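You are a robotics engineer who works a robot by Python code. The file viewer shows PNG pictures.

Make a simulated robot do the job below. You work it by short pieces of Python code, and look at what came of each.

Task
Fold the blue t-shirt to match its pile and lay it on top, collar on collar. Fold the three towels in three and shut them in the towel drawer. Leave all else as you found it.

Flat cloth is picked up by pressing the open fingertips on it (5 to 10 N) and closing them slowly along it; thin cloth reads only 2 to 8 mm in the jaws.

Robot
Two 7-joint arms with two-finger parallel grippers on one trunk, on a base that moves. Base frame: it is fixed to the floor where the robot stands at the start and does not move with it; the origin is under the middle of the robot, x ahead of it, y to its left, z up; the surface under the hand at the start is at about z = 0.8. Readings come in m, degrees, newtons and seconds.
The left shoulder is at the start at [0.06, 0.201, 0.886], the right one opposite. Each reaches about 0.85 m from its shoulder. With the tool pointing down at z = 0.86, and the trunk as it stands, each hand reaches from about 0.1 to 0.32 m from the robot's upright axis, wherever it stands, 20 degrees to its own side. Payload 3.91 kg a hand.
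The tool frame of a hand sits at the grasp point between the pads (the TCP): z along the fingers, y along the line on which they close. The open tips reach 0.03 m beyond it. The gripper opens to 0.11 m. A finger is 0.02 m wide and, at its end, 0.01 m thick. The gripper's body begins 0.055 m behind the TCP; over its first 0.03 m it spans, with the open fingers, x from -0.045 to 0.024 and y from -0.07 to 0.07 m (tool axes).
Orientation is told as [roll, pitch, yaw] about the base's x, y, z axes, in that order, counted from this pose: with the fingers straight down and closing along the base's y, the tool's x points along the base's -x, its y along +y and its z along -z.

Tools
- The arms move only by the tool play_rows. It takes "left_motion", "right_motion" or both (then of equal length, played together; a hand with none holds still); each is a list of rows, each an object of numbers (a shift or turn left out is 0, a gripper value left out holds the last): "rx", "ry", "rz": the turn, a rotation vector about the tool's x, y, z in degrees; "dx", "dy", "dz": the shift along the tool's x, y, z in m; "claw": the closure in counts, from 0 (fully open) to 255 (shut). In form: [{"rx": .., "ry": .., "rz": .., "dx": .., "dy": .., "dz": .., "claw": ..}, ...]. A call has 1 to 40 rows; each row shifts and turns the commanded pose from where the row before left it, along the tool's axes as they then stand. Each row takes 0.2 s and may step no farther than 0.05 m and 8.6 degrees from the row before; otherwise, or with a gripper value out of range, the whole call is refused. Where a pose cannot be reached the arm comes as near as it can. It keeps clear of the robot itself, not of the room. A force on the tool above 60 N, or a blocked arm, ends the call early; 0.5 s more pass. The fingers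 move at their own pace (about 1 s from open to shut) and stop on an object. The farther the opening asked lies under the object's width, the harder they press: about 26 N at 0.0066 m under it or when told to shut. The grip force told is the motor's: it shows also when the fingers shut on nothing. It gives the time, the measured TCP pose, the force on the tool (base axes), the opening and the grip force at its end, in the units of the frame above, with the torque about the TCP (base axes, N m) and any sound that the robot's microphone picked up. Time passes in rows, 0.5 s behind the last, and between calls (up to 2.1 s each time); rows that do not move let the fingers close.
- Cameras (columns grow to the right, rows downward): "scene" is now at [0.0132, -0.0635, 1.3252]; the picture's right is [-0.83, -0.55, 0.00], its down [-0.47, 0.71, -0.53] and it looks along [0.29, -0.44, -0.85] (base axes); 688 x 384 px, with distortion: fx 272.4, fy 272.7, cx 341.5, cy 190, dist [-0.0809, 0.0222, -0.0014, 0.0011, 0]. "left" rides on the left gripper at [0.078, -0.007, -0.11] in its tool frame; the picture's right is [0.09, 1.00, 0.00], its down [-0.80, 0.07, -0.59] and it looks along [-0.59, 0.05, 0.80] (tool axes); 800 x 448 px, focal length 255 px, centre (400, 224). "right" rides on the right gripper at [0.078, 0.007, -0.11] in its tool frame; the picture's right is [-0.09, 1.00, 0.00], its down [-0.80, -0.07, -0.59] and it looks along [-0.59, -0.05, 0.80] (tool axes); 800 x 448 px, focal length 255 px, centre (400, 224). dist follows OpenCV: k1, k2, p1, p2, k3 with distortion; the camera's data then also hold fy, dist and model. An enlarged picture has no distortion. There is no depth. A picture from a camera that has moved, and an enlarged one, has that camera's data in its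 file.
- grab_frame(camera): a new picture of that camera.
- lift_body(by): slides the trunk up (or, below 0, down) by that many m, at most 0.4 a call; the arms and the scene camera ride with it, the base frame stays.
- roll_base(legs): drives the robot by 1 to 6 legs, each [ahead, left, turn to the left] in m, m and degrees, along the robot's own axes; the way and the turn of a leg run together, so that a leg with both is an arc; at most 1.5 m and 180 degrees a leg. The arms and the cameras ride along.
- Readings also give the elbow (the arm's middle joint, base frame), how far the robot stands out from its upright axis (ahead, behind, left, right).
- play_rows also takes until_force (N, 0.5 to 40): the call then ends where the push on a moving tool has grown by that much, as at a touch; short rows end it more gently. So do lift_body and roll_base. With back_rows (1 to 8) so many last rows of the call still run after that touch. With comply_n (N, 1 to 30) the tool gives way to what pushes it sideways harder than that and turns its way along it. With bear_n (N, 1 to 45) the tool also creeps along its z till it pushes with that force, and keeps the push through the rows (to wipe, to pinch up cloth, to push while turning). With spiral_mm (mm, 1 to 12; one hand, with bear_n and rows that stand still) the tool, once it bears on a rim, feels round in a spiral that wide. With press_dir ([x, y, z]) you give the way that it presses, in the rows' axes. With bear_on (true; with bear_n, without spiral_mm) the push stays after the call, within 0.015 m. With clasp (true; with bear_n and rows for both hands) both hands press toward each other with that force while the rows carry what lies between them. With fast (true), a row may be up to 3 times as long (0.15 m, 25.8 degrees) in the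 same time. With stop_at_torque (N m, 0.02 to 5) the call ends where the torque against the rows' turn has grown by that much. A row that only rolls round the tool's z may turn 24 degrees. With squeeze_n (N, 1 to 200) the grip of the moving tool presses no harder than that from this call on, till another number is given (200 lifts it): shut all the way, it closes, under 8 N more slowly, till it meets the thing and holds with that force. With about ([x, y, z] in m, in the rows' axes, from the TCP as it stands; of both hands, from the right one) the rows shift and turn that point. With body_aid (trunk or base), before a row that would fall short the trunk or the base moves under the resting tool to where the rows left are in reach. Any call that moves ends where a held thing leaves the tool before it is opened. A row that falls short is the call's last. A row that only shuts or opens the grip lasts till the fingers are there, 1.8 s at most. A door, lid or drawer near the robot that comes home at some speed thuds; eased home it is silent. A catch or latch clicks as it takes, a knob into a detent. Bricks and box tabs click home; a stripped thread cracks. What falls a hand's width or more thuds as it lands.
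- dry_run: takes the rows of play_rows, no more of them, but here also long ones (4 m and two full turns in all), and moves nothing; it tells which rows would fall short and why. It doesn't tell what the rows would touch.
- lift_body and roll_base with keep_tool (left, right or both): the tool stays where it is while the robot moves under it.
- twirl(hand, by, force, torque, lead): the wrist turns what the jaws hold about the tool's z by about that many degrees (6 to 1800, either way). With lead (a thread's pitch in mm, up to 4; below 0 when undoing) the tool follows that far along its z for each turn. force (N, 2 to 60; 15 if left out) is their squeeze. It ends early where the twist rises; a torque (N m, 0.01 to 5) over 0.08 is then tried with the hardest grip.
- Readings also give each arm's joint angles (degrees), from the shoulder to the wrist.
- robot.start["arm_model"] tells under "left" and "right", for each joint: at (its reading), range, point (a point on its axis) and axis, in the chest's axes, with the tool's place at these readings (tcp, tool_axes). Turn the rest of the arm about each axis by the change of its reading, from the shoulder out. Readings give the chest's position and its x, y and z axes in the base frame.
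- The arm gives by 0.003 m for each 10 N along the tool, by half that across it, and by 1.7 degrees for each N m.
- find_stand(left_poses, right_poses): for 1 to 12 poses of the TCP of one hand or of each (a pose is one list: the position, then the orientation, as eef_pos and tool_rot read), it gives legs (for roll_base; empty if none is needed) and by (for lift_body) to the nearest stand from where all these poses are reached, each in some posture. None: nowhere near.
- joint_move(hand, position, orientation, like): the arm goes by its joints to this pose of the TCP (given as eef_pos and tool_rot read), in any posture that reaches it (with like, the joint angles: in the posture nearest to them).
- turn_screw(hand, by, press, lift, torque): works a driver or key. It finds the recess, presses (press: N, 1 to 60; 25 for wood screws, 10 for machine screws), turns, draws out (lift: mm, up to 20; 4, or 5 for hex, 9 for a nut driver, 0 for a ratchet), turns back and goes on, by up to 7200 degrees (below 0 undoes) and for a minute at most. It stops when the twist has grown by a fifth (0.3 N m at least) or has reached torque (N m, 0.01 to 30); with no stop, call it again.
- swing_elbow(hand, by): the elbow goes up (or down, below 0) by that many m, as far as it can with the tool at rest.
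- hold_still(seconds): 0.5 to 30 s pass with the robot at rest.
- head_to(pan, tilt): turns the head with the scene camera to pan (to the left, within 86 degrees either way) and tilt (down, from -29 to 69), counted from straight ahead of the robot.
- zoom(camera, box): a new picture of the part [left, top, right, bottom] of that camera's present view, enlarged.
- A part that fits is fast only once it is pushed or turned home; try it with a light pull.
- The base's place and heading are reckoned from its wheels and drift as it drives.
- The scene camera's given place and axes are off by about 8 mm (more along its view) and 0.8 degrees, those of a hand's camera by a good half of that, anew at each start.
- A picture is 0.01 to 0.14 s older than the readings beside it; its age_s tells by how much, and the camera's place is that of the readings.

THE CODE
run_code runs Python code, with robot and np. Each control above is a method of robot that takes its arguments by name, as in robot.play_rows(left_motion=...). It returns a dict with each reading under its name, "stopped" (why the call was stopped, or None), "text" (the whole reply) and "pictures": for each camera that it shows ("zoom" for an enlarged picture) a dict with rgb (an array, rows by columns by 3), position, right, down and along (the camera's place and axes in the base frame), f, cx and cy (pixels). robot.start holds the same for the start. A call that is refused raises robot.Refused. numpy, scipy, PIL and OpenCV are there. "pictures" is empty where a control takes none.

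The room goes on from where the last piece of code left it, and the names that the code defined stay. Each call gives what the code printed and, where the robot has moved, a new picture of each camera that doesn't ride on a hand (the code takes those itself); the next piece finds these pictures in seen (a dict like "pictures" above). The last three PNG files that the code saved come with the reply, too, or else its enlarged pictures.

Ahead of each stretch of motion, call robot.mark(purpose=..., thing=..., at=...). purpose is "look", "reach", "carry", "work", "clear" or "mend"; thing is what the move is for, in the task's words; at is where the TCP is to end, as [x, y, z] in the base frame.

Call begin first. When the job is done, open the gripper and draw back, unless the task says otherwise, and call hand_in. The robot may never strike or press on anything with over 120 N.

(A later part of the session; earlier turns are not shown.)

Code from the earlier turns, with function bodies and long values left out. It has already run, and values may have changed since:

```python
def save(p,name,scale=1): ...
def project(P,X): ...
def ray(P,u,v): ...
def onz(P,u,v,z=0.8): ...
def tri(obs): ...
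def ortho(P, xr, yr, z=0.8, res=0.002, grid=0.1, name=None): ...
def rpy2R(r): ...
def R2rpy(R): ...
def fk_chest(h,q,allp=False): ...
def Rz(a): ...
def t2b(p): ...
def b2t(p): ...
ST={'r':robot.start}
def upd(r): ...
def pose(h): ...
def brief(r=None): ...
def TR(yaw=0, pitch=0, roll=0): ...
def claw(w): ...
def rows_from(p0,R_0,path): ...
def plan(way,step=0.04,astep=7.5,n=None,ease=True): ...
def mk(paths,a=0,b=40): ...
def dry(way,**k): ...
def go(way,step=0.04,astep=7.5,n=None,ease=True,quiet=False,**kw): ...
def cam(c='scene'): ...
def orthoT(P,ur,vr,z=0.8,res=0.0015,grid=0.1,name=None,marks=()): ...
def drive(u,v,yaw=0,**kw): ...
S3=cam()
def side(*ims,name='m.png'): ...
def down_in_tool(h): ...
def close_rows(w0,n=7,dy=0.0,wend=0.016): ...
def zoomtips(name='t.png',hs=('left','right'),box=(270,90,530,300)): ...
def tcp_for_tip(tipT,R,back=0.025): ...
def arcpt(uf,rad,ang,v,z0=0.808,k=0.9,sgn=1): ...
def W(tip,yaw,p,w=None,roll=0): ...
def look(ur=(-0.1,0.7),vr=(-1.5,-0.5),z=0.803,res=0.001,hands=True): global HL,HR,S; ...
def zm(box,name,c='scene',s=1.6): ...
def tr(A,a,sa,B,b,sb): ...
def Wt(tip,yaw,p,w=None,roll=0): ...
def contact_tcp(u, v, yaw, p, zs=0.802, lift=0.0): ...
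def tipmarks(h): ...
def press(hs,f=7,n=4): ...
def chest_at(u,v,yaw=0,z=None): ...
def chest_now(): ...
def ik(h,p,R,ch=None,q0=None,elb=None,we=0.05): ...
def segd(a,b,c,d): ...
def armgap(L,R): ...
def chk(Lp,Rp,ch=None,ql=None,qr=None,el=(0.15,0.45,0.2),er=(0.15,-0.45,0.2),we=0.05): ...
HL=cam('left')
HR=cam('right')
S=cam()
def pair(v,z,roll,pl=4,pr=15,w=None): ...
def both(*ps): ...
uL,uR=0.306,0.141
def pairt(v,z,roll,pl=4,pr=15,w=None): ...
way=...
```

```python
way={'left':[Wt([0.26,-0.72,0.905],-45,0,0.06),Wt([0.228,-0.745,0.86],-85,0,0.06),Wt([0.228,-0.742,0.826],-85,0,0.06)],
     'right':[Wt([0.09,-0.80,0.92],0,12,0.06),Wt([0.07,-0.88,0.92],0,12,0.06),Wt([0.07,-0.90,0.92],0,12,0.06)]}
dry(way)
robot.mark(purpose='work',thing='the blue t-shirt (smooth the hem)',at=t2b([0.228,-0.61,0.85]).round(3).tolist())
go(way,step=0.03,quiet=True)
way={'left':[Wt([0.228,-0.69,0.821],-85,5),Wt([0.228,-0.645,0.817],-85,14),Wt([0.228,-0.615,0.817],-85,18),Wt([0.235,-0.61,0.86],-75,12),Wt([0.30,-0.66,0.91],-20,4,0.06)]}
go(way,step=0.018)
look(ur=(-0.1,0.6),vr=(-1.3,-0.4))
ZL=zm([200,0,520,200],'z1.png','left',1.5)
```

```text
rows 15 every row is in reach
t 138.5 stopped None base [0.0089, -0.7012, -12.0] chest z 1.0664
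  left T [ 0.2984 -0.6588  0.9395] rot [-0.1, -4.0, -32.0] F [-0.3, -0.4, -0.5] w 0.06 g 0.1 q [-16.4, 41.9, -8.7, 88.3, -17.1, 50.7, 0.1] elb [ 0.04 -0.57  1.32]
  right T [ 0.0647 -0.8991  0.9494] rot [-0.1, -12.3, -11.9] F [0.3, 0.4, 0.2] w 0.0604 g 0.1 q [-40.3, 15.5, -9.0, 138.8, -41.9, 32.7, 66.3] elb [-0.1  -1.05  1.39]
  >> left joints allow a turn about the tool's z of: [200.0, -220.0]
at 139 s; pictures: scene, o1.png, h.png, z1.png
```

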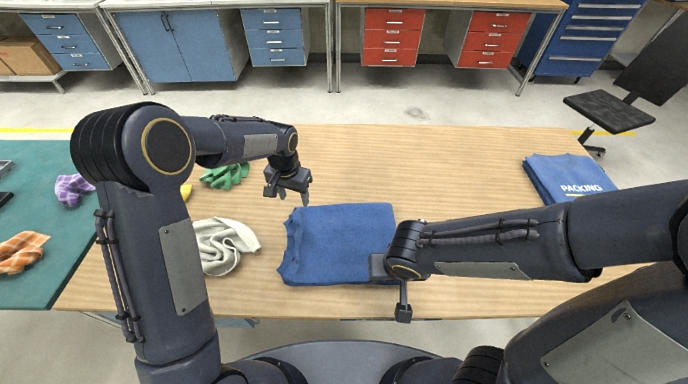

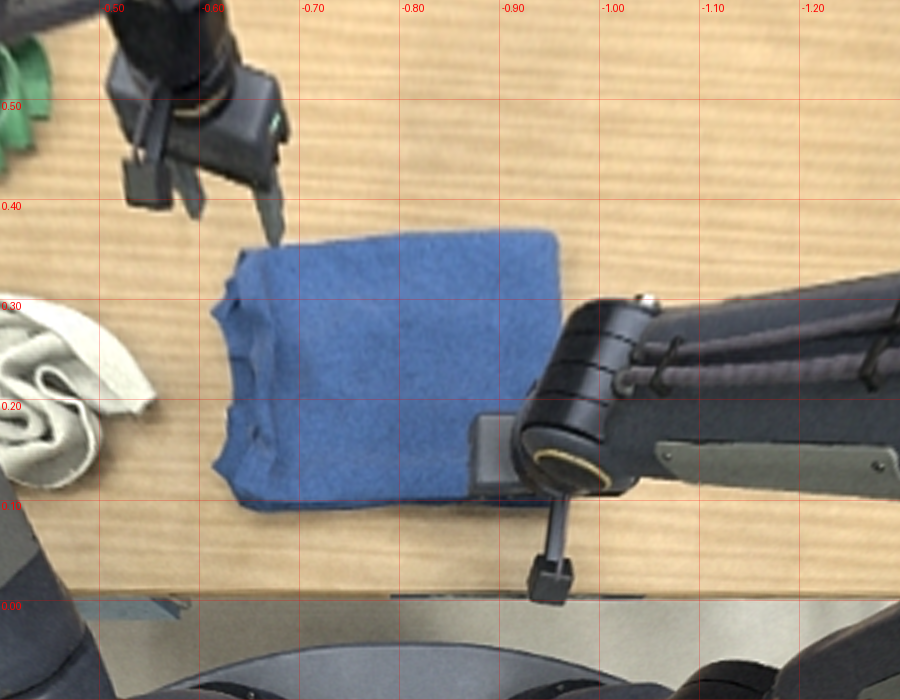

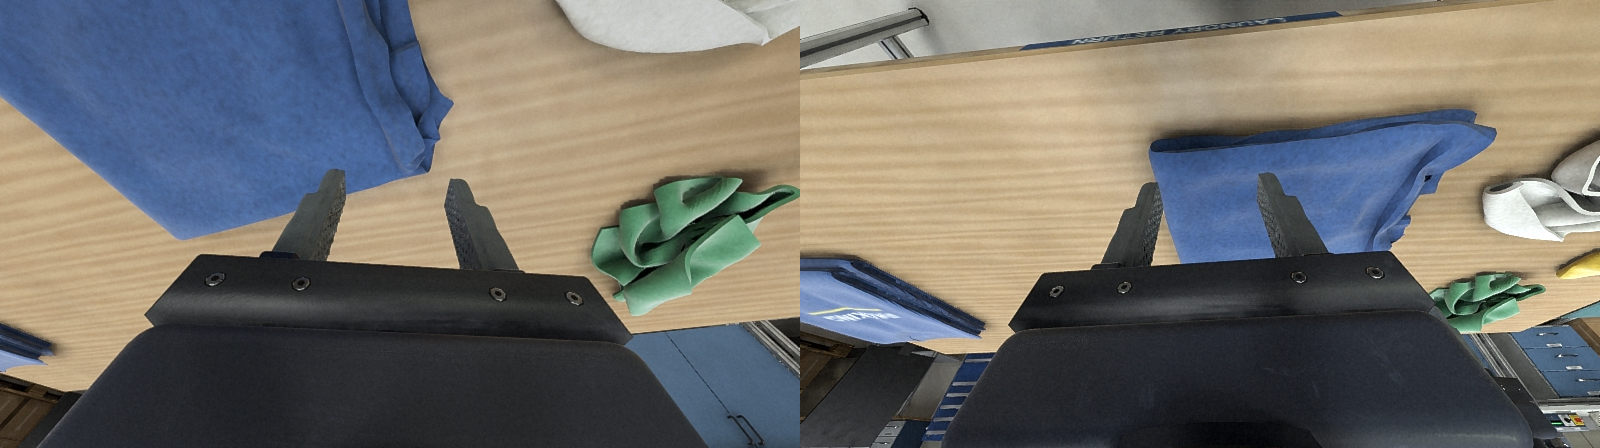

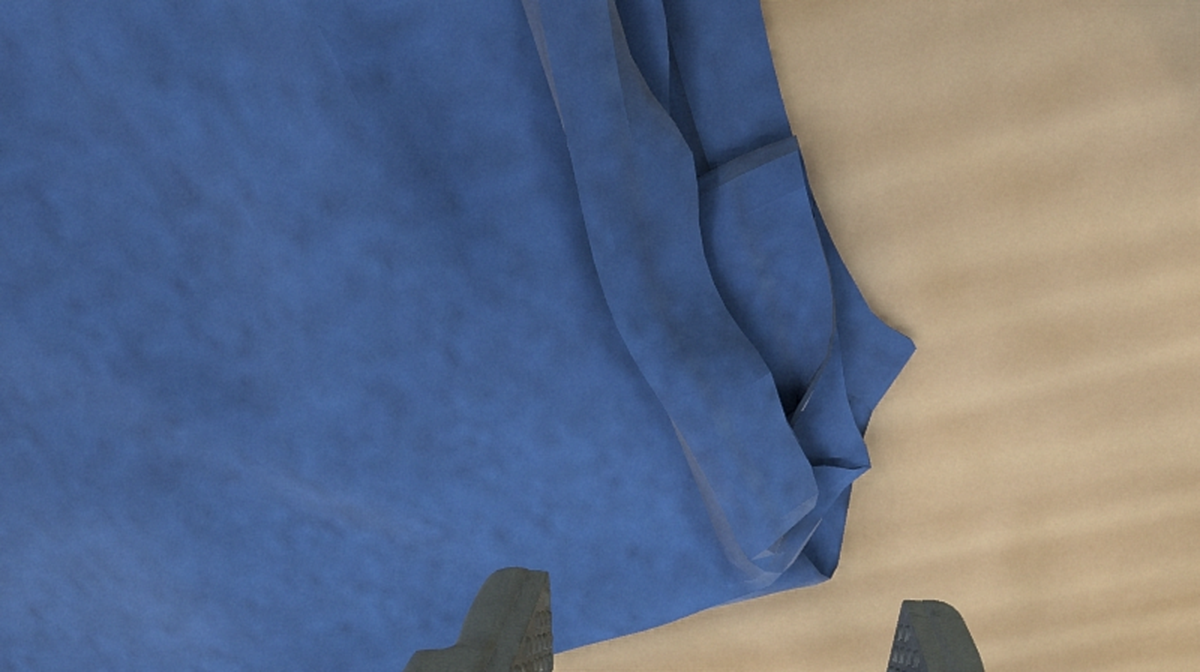

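```python
Z1=zm([470,270,688,384],'z1.png',s=1.8)
print('leg foot S3',b2t(onz(S3,480,318,0.0)).round(3))
print('leg foot now',b2t(onz(S,535,349,0.0)).round(3))
print(ST['r']['stands out'])
orthoT(S,(0.1,0.7),(-1.9,-1.3),z=0.84,res=0.0008,grid=0.05,name='o0.png')
```

```text
leg foot S3 [ 0.031 -1.78   0.   ]
leg foot now [ 0.046 -1.775  0.   ]
[0.58, 0.29, 0.29, 0.33]
at 139 s; pictures: z1.png, o0.png
```

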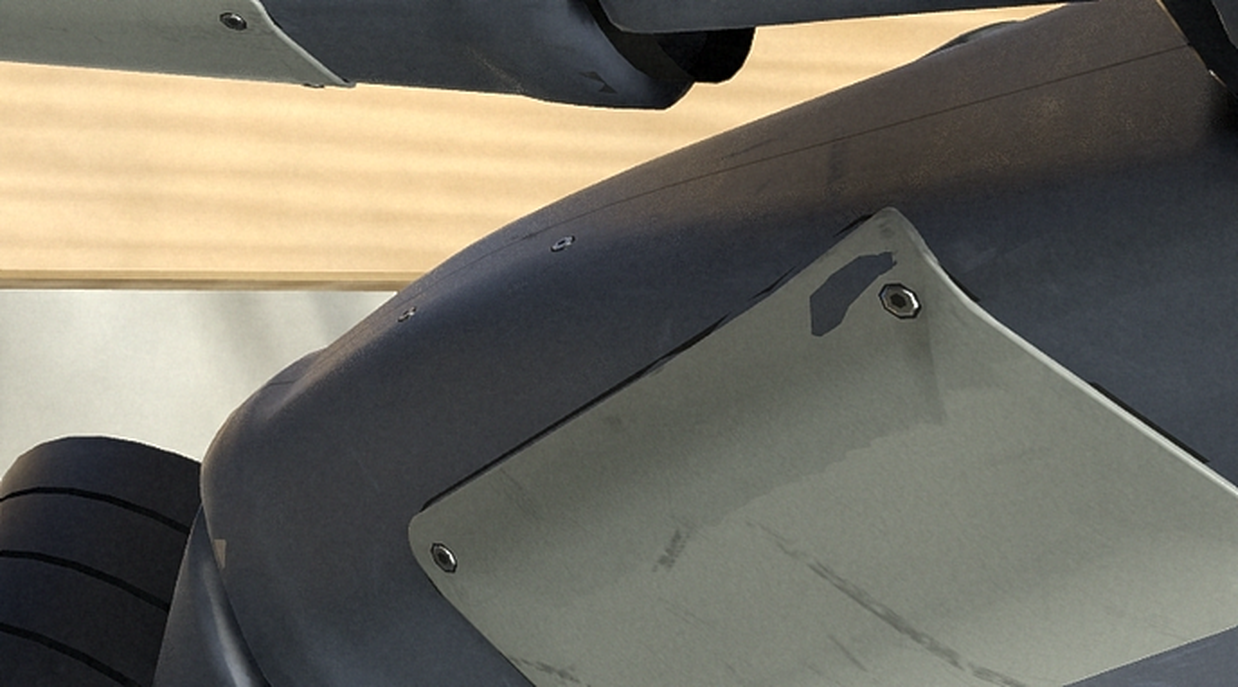

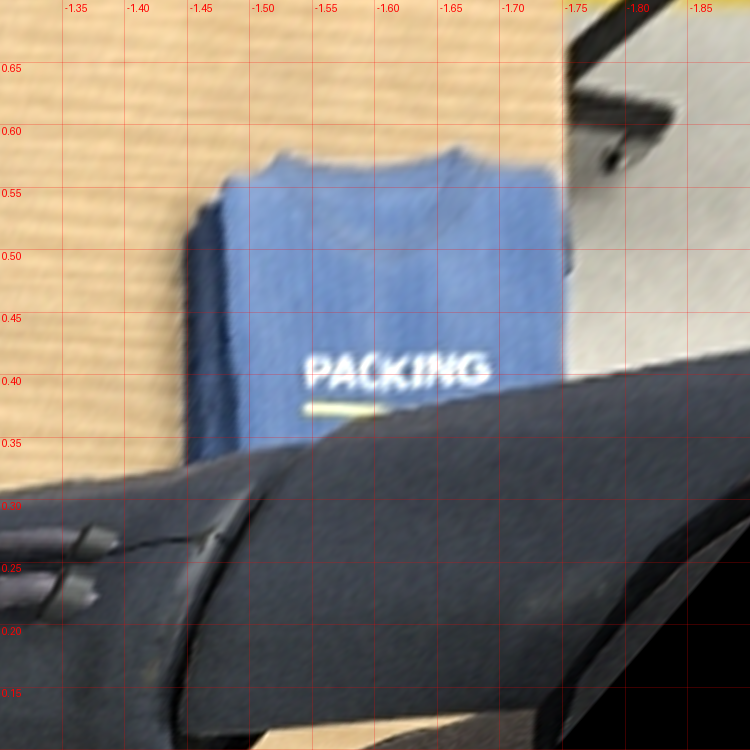

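```python
uL,uR=0.322,0.135
way={'left':[Wt([uL,-0.932,0.865],0,0,0.045,7)],'right':[Wt([uR,-0.928,0.865],0,0,0.045,7)]}
dry(way)
robot.mark(purpose='reach',thing='the folded blue t-shirt',at=t2b([uR,-0.93,0.835]).round(3).tolist())
go(way)
HL=cam('left'); HR=cam('right')
side(orthoT(HL,(0.22,0.42),(-1.04,-0.82),z=0.813,res=0.0004,grid=0.02,marks=tipmarks('left')),orthoT(HR,(0.04,0.24),(-1.04,-0.82),z=0.813,res=0.0004,grid=0.02,marks=tipmarks('right')),name='m.png'); side(HL,HR,name='h.png')
```

```text
rows 9 every row is in reach
t 140.8 stopped None base [0.0089, -0.7012, -12.0] chest z 1.0664
  left T [ 0.3199 -0.9364  0.8945] rot [7.4, -0.1, -12.4] F [0.1, 0.1, -0.1] w 0.0451 g 0.1 q [-39.9, 81.0, -11.5, 38.4, -10.8, 77.6, 39.9] elb [ 0.08 -0.78  1.19]
  right T [ 0.1342 -0.933   0.8936] rot [7.1, 0.2, -12.6] F [0.0, 0.4, 0.4] w 0.0454 g 0.2 q [-10.4, 29.4, -1.9, 123.5, -23.5, 31.2, 30.0] elb [-0.01 -1.07  1.35]
  >> left joints allow a turn about the tool's z of: [220.0, -140.0] | right joints allow a turn about the tool's z of: [220.0, -240.0]
at 141 s; pictures: scene, m.png, h.png
```

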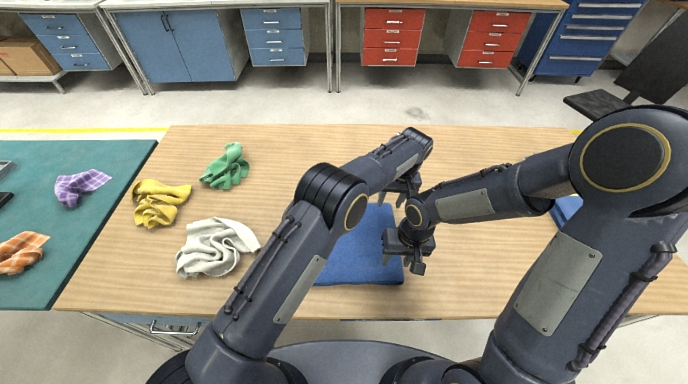

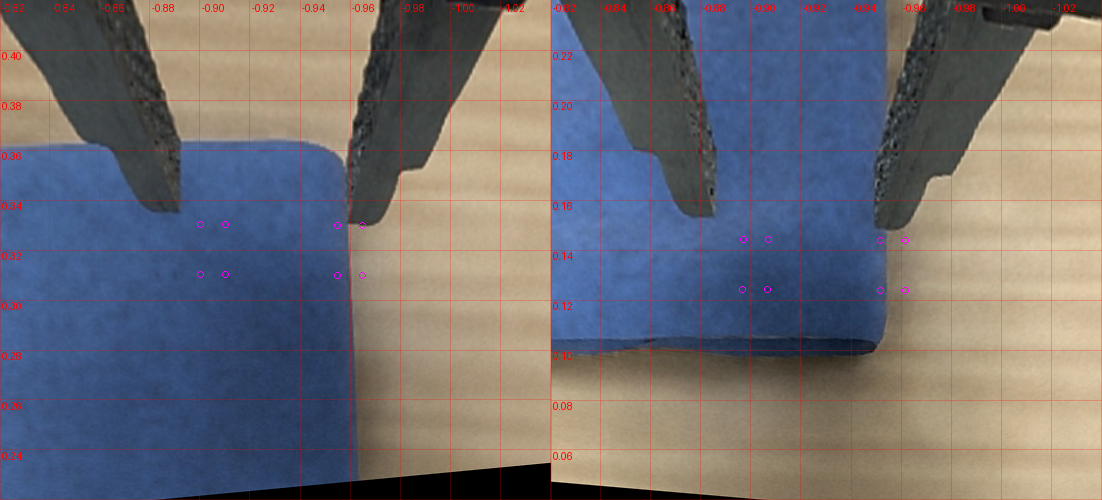

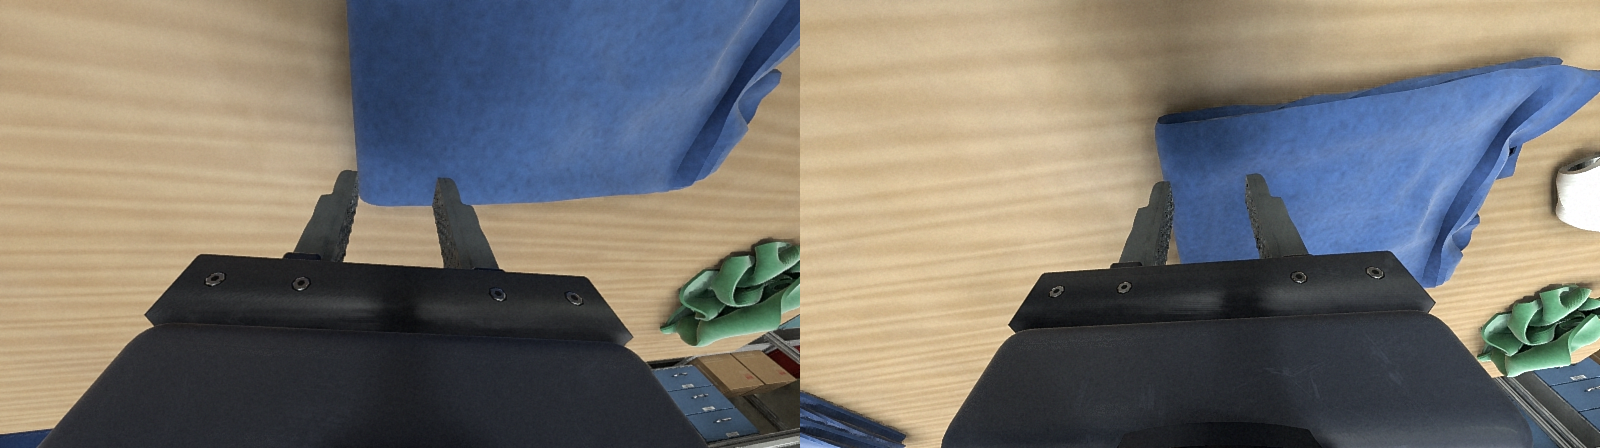

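```python
uL,uR=0.328,0.130
go({'left':[Wt([uL,-0.939,0.811],0,0,0.05,7)],'right':[Wt([uR,-0.937,0.811],0,0,0.05,7)]},step=0.014,quiet=True)
press(['left','right']); brief()
r=upd(robot.play_rows(left_motion=close_rows(0.05,n=3,dy=0.012,wend=0.024),right_motion=close_rows(0.05,n=3,dy=0.012,wend=0.024))); brief()
zoomtips(box=(250,60,550,300))
```

```text
t 145.7 stopped None base [0.0089, -0.7012, -12.0] chest z 1.0665
  left T [ 0.3286 -0.9427  0.8347] rot [7.2, -0.2, -12.3] F [-1.0, 0.4, 4.8] w 0.0502 g 0.2 q [-37.8, 89.2, -11.5, 32.2, -10.8, 75.1, 39.8] elb [ 0.09 -0.79  1.14]
  right T [ 0.1298 -0.94    0.8352] rot [7.2, 0.0, -12.1] F [0.1, -0.3, 5.6] w 0.0503 g 0.0 q [-9.3, 39.1, -6.5, 124.7, -27.5, 19.3, 30.6] elb [ 0.04 -1.05  1.32]
  >> right joints allow a turn about the tool's z of: [230.0, -240.0]
t 148.2 stopped None base [0.0089, -0.7011, -12.0] chest z 1.0665
  left T [ 0.3284 -0.9303  0.8373] rot [6.7, 0.1, -12.1] F [-2.1, 0.8, 8.0] w 0.0082 g 19.7 q [-37.1, 86.7, -11.4, 36.4, -10.7, 73.0, 39.3] elb [ 0.1  -0.78  1.16]
  right T [ 0.1297 -0.9275  0.8387] rot [7.2, -0.1, -12.1] F [-0.5, 0.5, 12.6] w 0.0087 g 22.0 q [-11.5, 39.4, -6.4, 124.4, -26.8, 19.8, 32.2] elb [ 0.04 -1.05  1.33]
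  >> left joints allow a turn about the tool's z of: [220.0, -140.0] | right joints allow a turn about the tool's z of: [220.0, -240.0]
at 148 s; pictures: scene, t.png
```

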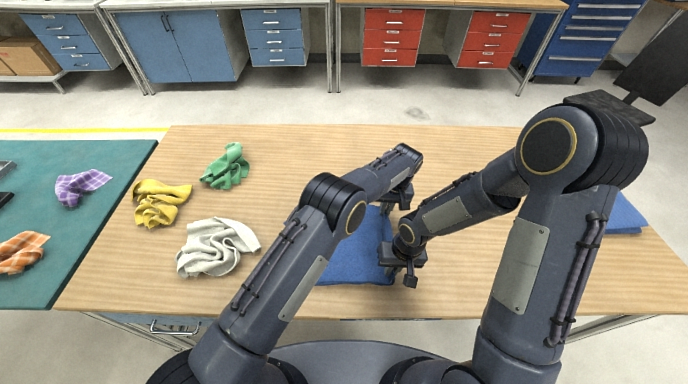

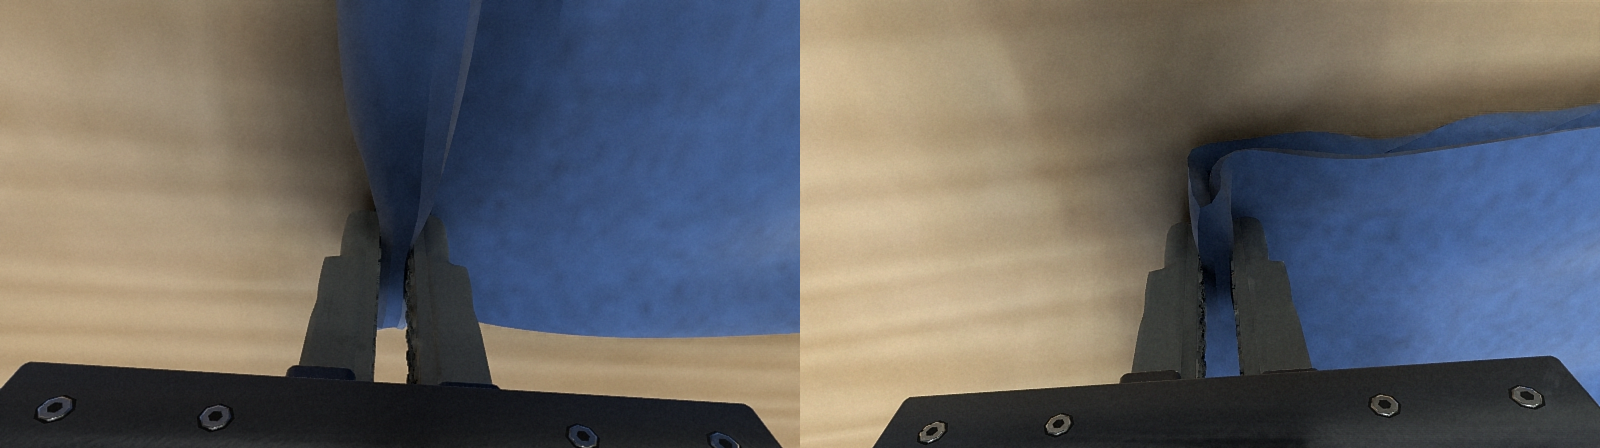

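```python
HS=0.099
def rig(u,v,z,yaw,roll,w=None,hs=None):
    d=Rz(yaw)@np.array([hs or HS,0,0]); c=np.array([u,v,z])
    return Wt(c+d,yaw,0,w,roll),Wt(c-d,yaw,0,w,roll)
robot.mark(purpose='carry',thing='the folded blue t-shirt (onto its pile)',at=t2b([0.24,-1.71,0.87]).round(3).tolist())
way=both(rig(0.229,-0.92,0.86,0,7),rig(0.229,-0.87,0.97,0,8),rig(0.229,-0.82,1.06,0,4))
dry(way,step=0.03)
go(way,step=0.03,quiet=True)
r=upd(robot.lift_body(by=0.075)); brief()
way=both(rig(0.235,-0.83,1.17,15,0),rig(0.26,-0.87,1.19,50,-10),rig(0.30,-0.91,1.19,90,-25))
dry(way,step=0.025,astep=5)
S=cam(); save(S,'s.png',2)
```

```text
rows 11 every row is in reach
t 152.6 stopped None base [0.0089, -0.7012, -12.0] chest z 1.1412
  left T [ 0.3286 -0.8228  1.1602] rot [4.3, 0.0, -12.5] F [-0.5, -0.1, -1.3] w 0.0077 g 19.5 q [-36.2, 56.3, -11.8, 45.7, -11.5, 90.4, 29.2] elb [ 0.05 -0.69  1.38]
  right T [ 0.1315 -0.8217  1.1596] rot [3.7, 0.2, -12.2] F [0.0, 0.2, 0.1] w 0.0082 g 20.8 q [-30.6, 19.6, 8.0, 102.2, -16.4, 69.6, 46.0] elb [-0.07 -1.05  1.46]
rows 22 every row is in reach
at 153 s; pictures: scene, s.png
```

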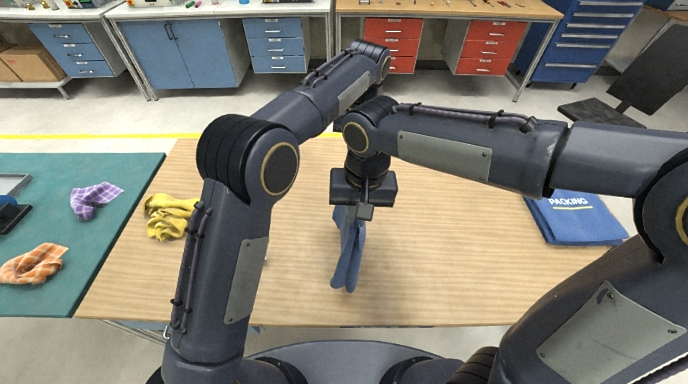

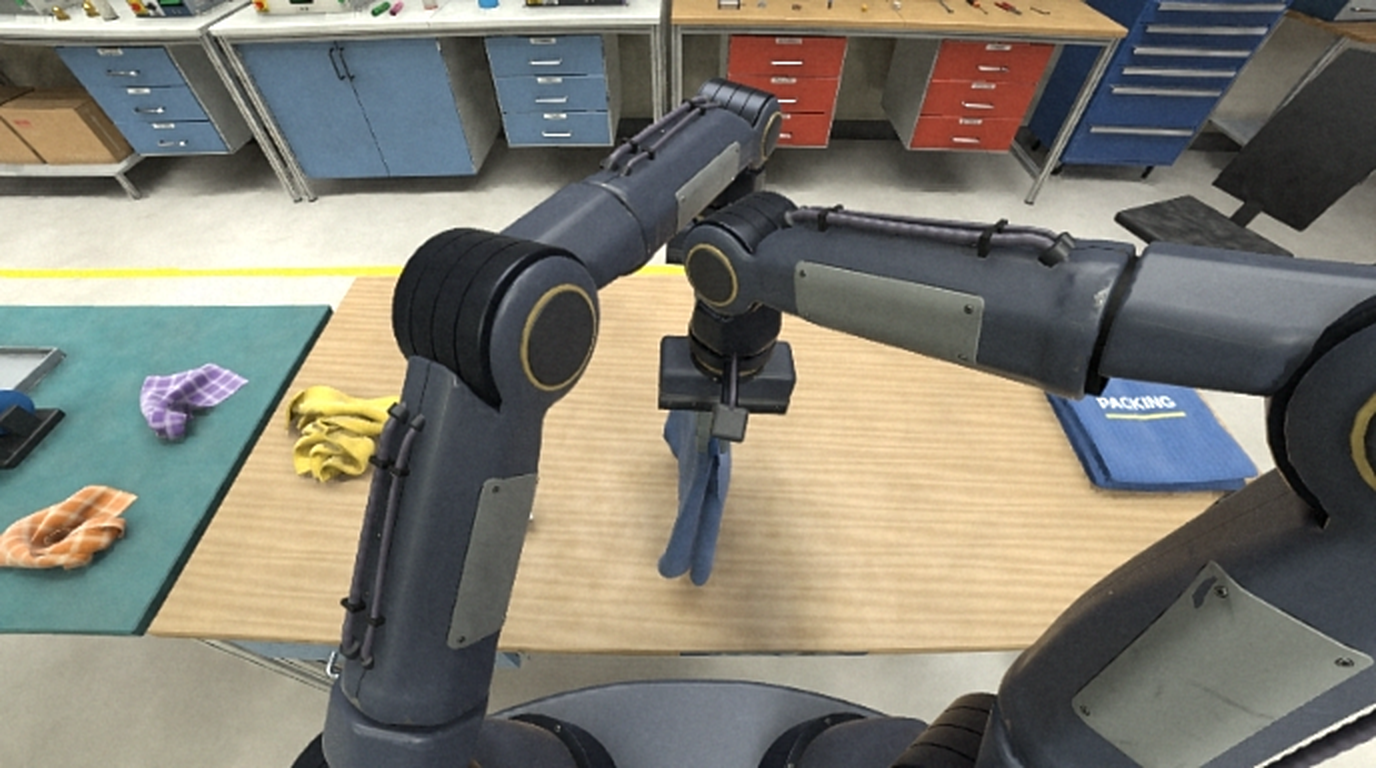

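```python
way=both(rig(0.235,-0.83,1.17,15,0),rig(0.27,-0.86,1.20,50,-12),rig(0.38,-0.89,1.21,85,-30),rig(0.56,-0.90,1.21,90,-52))
dry(way,step=0.025,astep=5)
go(way,step=0.025,astep=5)
drive(-0.232,-1.50)
S=cam(); save(S,'s.png',2); orthoT(S,(0.1,0.8),(-1.9,-1.3),z=0.84,res=0.0008,grid=0.05,name='o0.png')
```

```text
rows 30 every row is in reach
t 161.1 stopped None base [0.0089, -0.7012, -12.0] chest z 1.1413
  left T [ 0.5361 -0.7995  1.2296] rot [-52.1, 0.3, 77.8] F [-0.1, 0.1, -1.2] w 0.0073 g 18.2 q [-36.1, 63.5, -35.0, 35.3, -7.3, 42.8, 114.8] elb [ 0.07 -0.71  1.34]
  right T [ 0.5354 -0.9982  1.2299] rot [-51.9, 0.0, 78.0] F [-0.5, 0.1, -0.4] w 0.0077 g 19.5 q [-3.1, 44.7, 9.9, 52.3, -43.2, 37.4, -69.0] elb [ 0.07 -1.07  1.37]
  >> left joints allow a turn about the tool's z of: [300.0, -60.0] | right joints allow a turn about the tool's z of: [280.0, -110.0]
t 165.2 stopped None base [-0.1516, -1.4066, -12.1] chest z 1.1413
  left T [ 0.5343 -1.5242  1.2298] rot [-52.2, 0.4, 77.7] F [0.2, 0.0, -1.2] w 0.0073 g 18.0 q [-36.1, 63.4, -35.0, 35.4, -7.3, 42.8, 114.8] elb [ 0.07 -1.43  1.34]
  right T [ 0.5331 -1.7226  1.2301] rot [-51.9, 0.1, 77.9] F [-0.2, 0.4, -1.2] w 0.0077 g 19.4 q [-3.2, 44.7, 9.8, 52.3, -43.2, 37.4, -68.9] elb [ 0.06 -1.79  1.37]
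base in T [-0.238 -1.522  0.   ]
at 165 s; pictures: scene, s.png, o0.png
```

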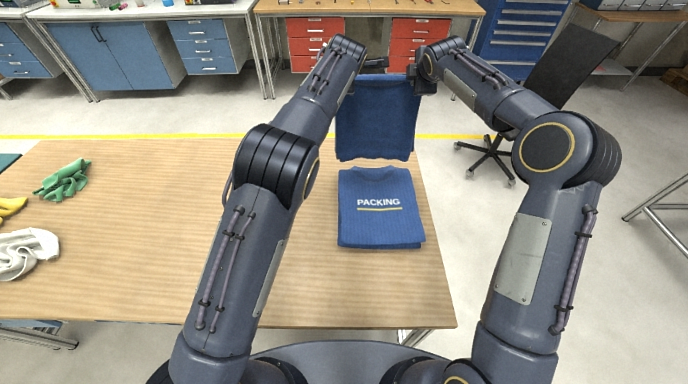

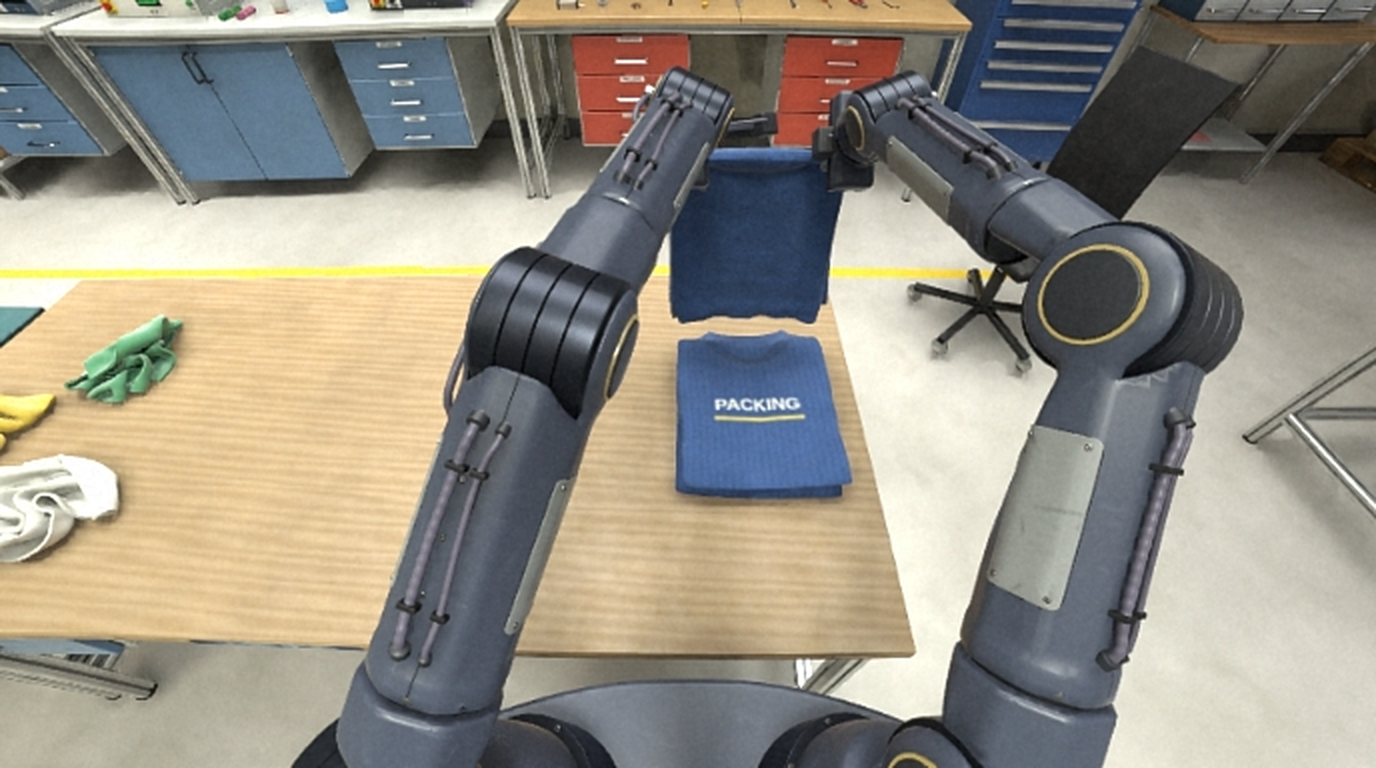

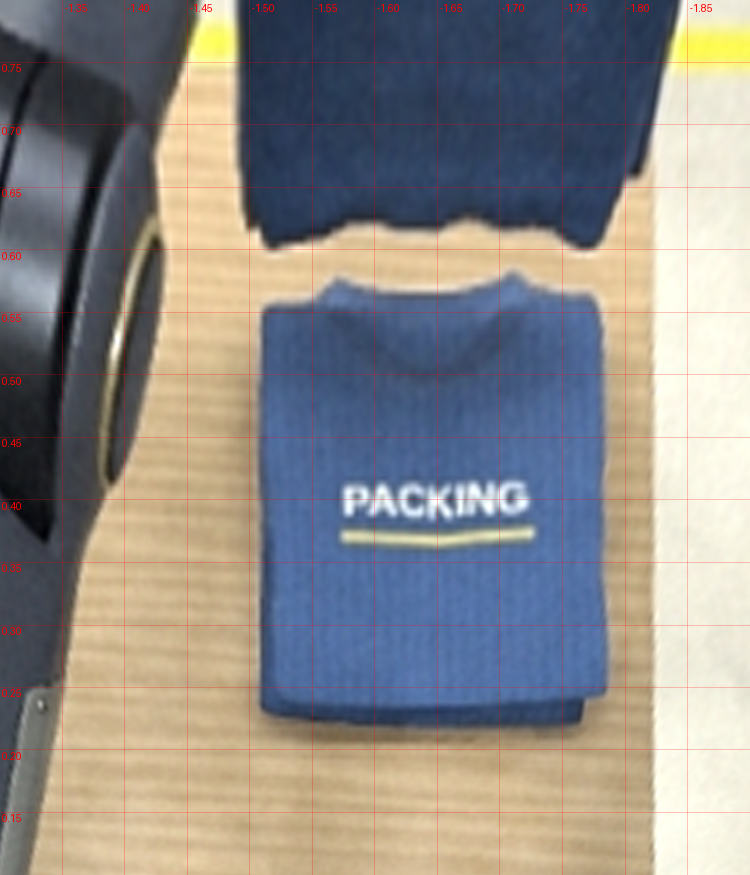

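```python
HL=cam('left'); HR=cam('right'); side(HL,HR,name='h.png')
Z1=zm([310,100,440,260],'z1.png',s=1.8)
```

```text
at 168 s; pictures: h.png, z1.png
```

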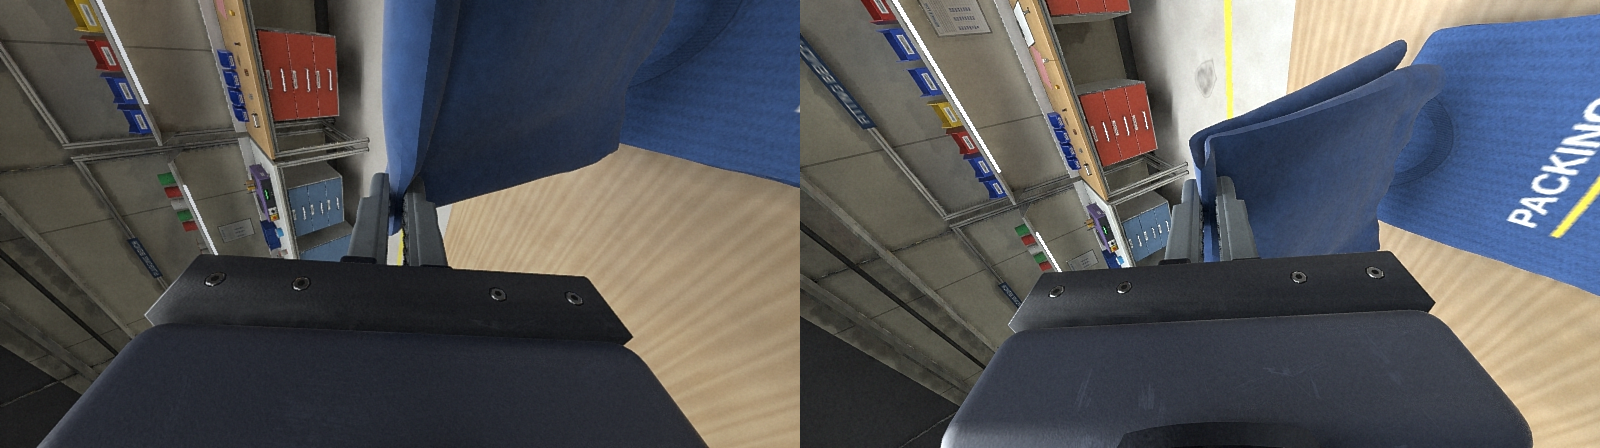

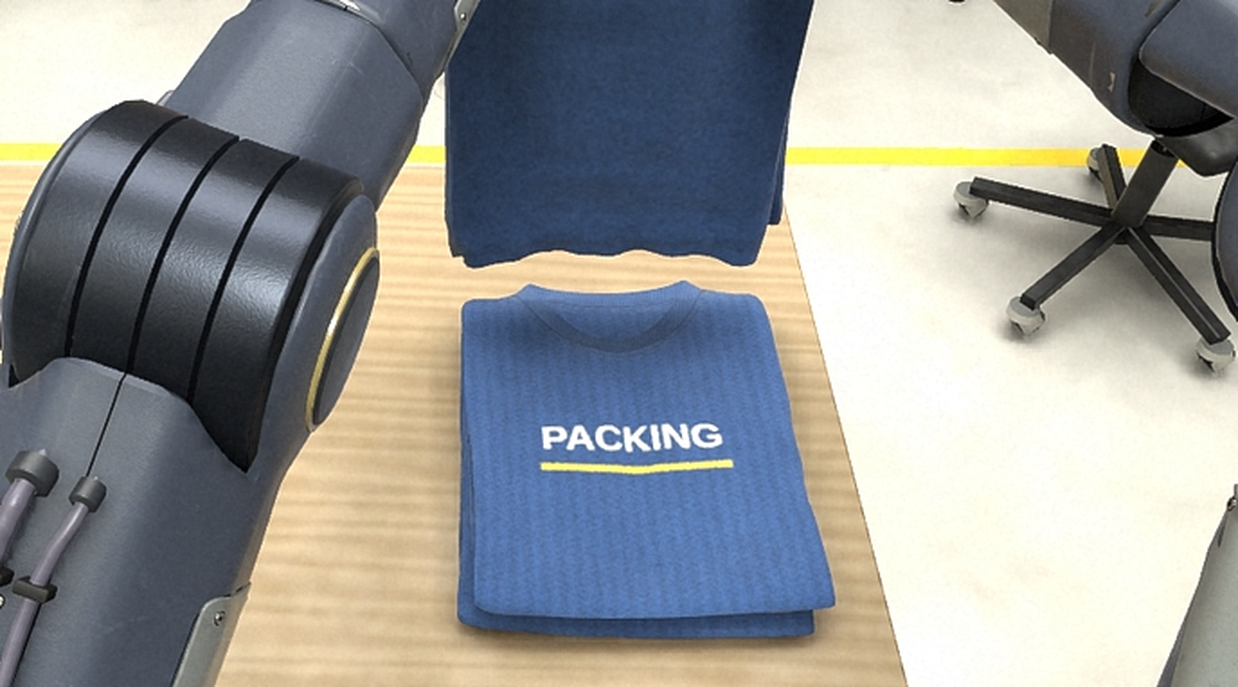

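```python
tr(HR,(638,68),1,Z1,(748,265),1.8)
tr(HR,(604,43),1,Z1,(777,223),1.8)
tr(HR,(634,31),1,Z1,(755,298),1.8)
tr(HR,(758,236),1,Z1,(541,466),1.8)
tr(HL,(619,150),1,Z1,(470,266),1.8)
for z in (0.83,0.84): print([b2t(onz(HR,*p,z)).round(3) for p in [(634,31),(758,236)]],[b2t(onz(Z1,p[0]/1.8,p[1]/1.8,z)).round(3) for p in [(755,298),(541,466),(530,284),(685,281),(650,619)]])
```

```text
[ 0.5363 -1.7525  0.9037] [0.0012 0.0012]
[ 0.5683 -1.7779  0.9233] [0.0021 0.0021]
[ 0.575  -1.7803  0.8232] [0.0002 0.0002]
[ 0.3765 -1.5742  0.8315] [0.0002 0.0002]
[ 0.5182 -1.5177  0.9184] [0.0014 0.0014]
[array([ 0.573, -1.78 ,  0.83 ]), array([ 0.376, -1.573,  0.83 ])] [array([ 0.568, -1.778,  0.83 ]), array([ 0.377, -1.575,  0.83 ]), array([ 0.586, -1.572,  0.83 ]), array([ 0.59 , -1.716,  0.83 ]), array([ 0.238, -1.65 ,  0.83 ])]
[array([ 0.57 , -1.781,  0.84 ]), array([ 0.378, -1.578,  0.84 ])] [array([ 0.558, -1.775,  0.84 ]), array([ 0.37 , -1.574,  0.84 ]), array([ 0.576, -1.571,  0.84 ]), array([ 0.58 , -1.714,  0.84 ]), array([ 0.233, -1.648,  0.84 ])]
at 168 s; pictures: none, as the robot has not moved
```

```python
vc=-1.637
way=both(rig(0.60,-1.632,1.17,91,-58),rig(0.612,vc,1.135,91,-60),rig(0.572,vc,1.116,91,-58),rig(0.52,vc,1.097,91,-55),rig(0.47,vc,1.068,91,-52),rig(0.427,vc,1.028,91,-52),rig(0.385,vc,0.99,91,-55))
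dry(way,step=0.018,astep=5)
go(way,step=0.018,astep=5)
HL=cam('left'); HR=cam('right'); side(HL,HR,name='h.png'); S=cam()
Z1=zm([300,120,460,260],'z1.png',s=1.8)
```

```text
rows 24 every row is in reach
t 177.1 stopped None base [-0.1516, -1.4065, -12.1] chest z 1.1408
  left T [ 0.3577 -1.5395  1.0071] rot [-54.8, -0.1, 78.9] F [-0.1, 0.0, -1.0] w 0.0071 g 17.2 q [-63.2, 69.6, -48.3, 98.2, 45.1, -10.4, 87.8] elb [-0.03 -1.54  1.35]
  right T [ 0.3617 -1.7366  1.0065] rot [-54.9, 0.0, 78.8] F [0.1, 0.1, -0.4] w 0.0077 g 19.3 q [-36.3, 54.2, -53.9, 111.6, -27.0, -32.0, -50.8] elb [ 0.05 -1.64  1.38]
  >> left joints allow a turn about the tool's z of: [0.0, -200.0] | right joints allow a turn about the tool's z of: [360.0, 0.0]
at 178 s; pictures: scene, h.png, z1.png
```

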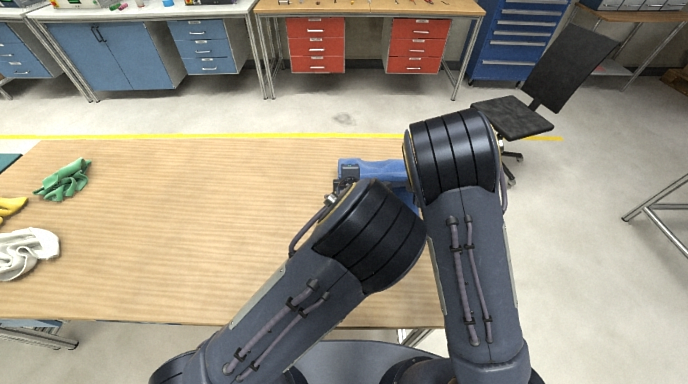

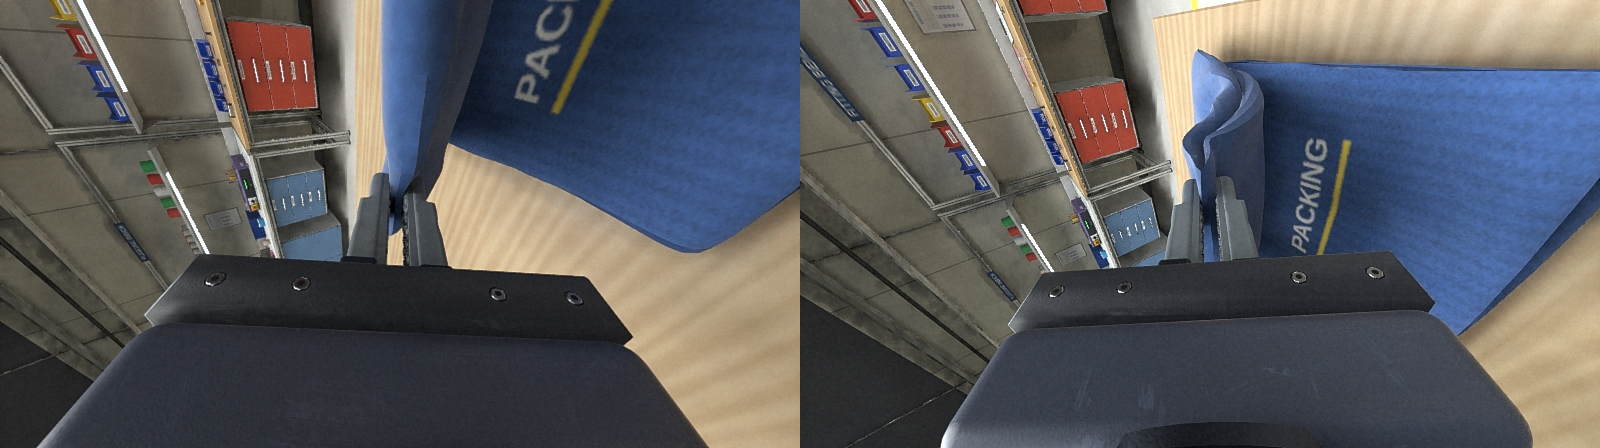

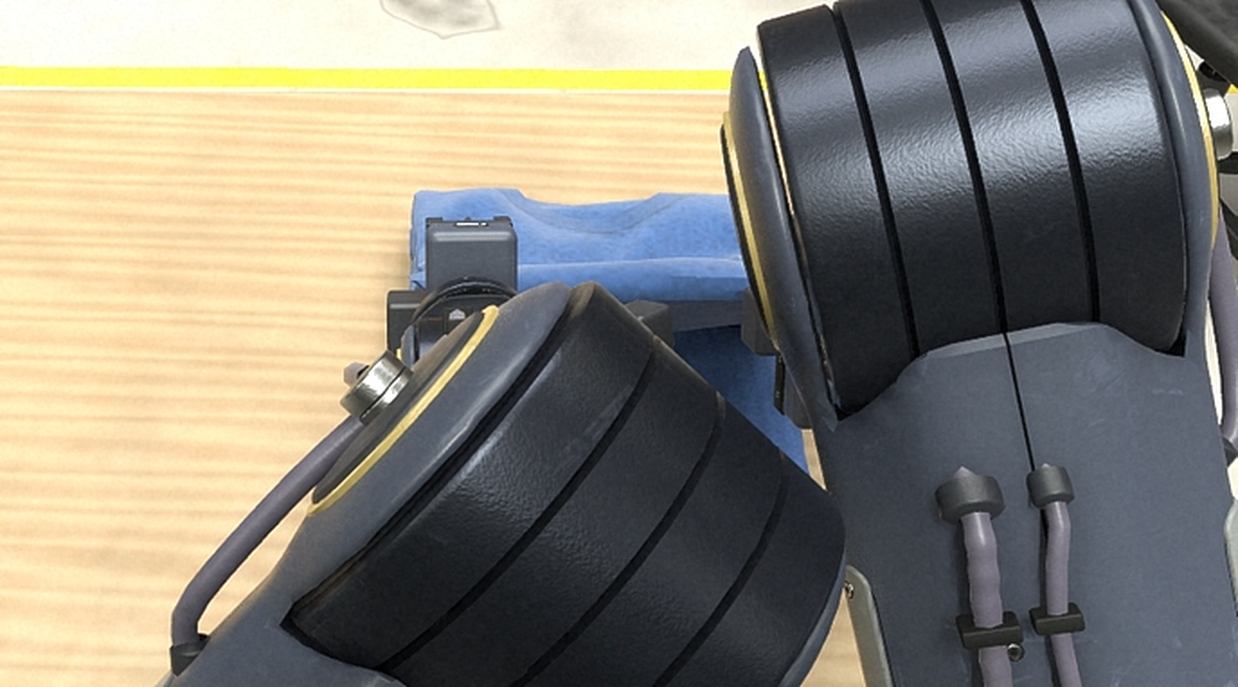

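```python
orthoT(Z1,(0.4,0.75),(-1.85,-1.4),z=0.845,res=0.0005,grid=0.05,name='o0.png')
Z2=zm([340,20,520,180],'z2.png','right',1.5)
way=both(rig(0.33,vc,0.935,91,-58),rig(0.29,vc,0.88,91,-62),rig(0.275,vc,0.858,91,-62))
dry(way,step=0.018,astep=5)
for e in [(0.1,0.45,0.25),(0.1,0.3,0.3)]:
    for pr_ in [rig(0.385,vc,0.99,91,-55),rig(0.275,vc,0.858,91,-62)]:
        chk(*pr_,None,ST['r']['left_joint angles'],ST['r']['right_joint angles'],el=e,er=(e[0],-e[1],e[2]))
```

```text
rows 12 every row is in reach
L [ -9.  60.  28.  98.  55. -58.  25.] err 0.000 0.0 elb [ 0.12 -1.3   1.31] | R [  29.   44.   34.  111.   33.  -37. -157.] err 0.000 0.0 elb [ 0.03 -1.91  1.33] gap 0.198
L [ -7.  84.  25. 111.  28. -87.  51.] err 0.000 0.0 elb [ 0.16 -1.34  1.19] | R [  37.   66.   20.  126.   -9.  -69. -134.] err 0.000 0.0 elb [ 0.07 -1.94  1.2 ] gap 0.198
L [-28.  56.   1.  98.  61. -42.  38.] err 0.000 0.0 elb [ 0.07 -1.38  1.36] | R [  -1.   39.   -6.  111.   12.  -27. -117.] err 0.000 0.0 elb [ 0.04 -1.81  1.39] gap 0.198
L [-31.  78.   1. 111.  40. -72.  73.] err 0.000 0.0 elb [ 0.11 -1.45  1.26] | R [  13.   63.   -5.  126.   -7.  -73. -109.] err 0.000 0.0 elb [ 0.12 -1.84  1.26] gap 0.198
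at 178 s; pictures: scene, o0.png, z2.png
```

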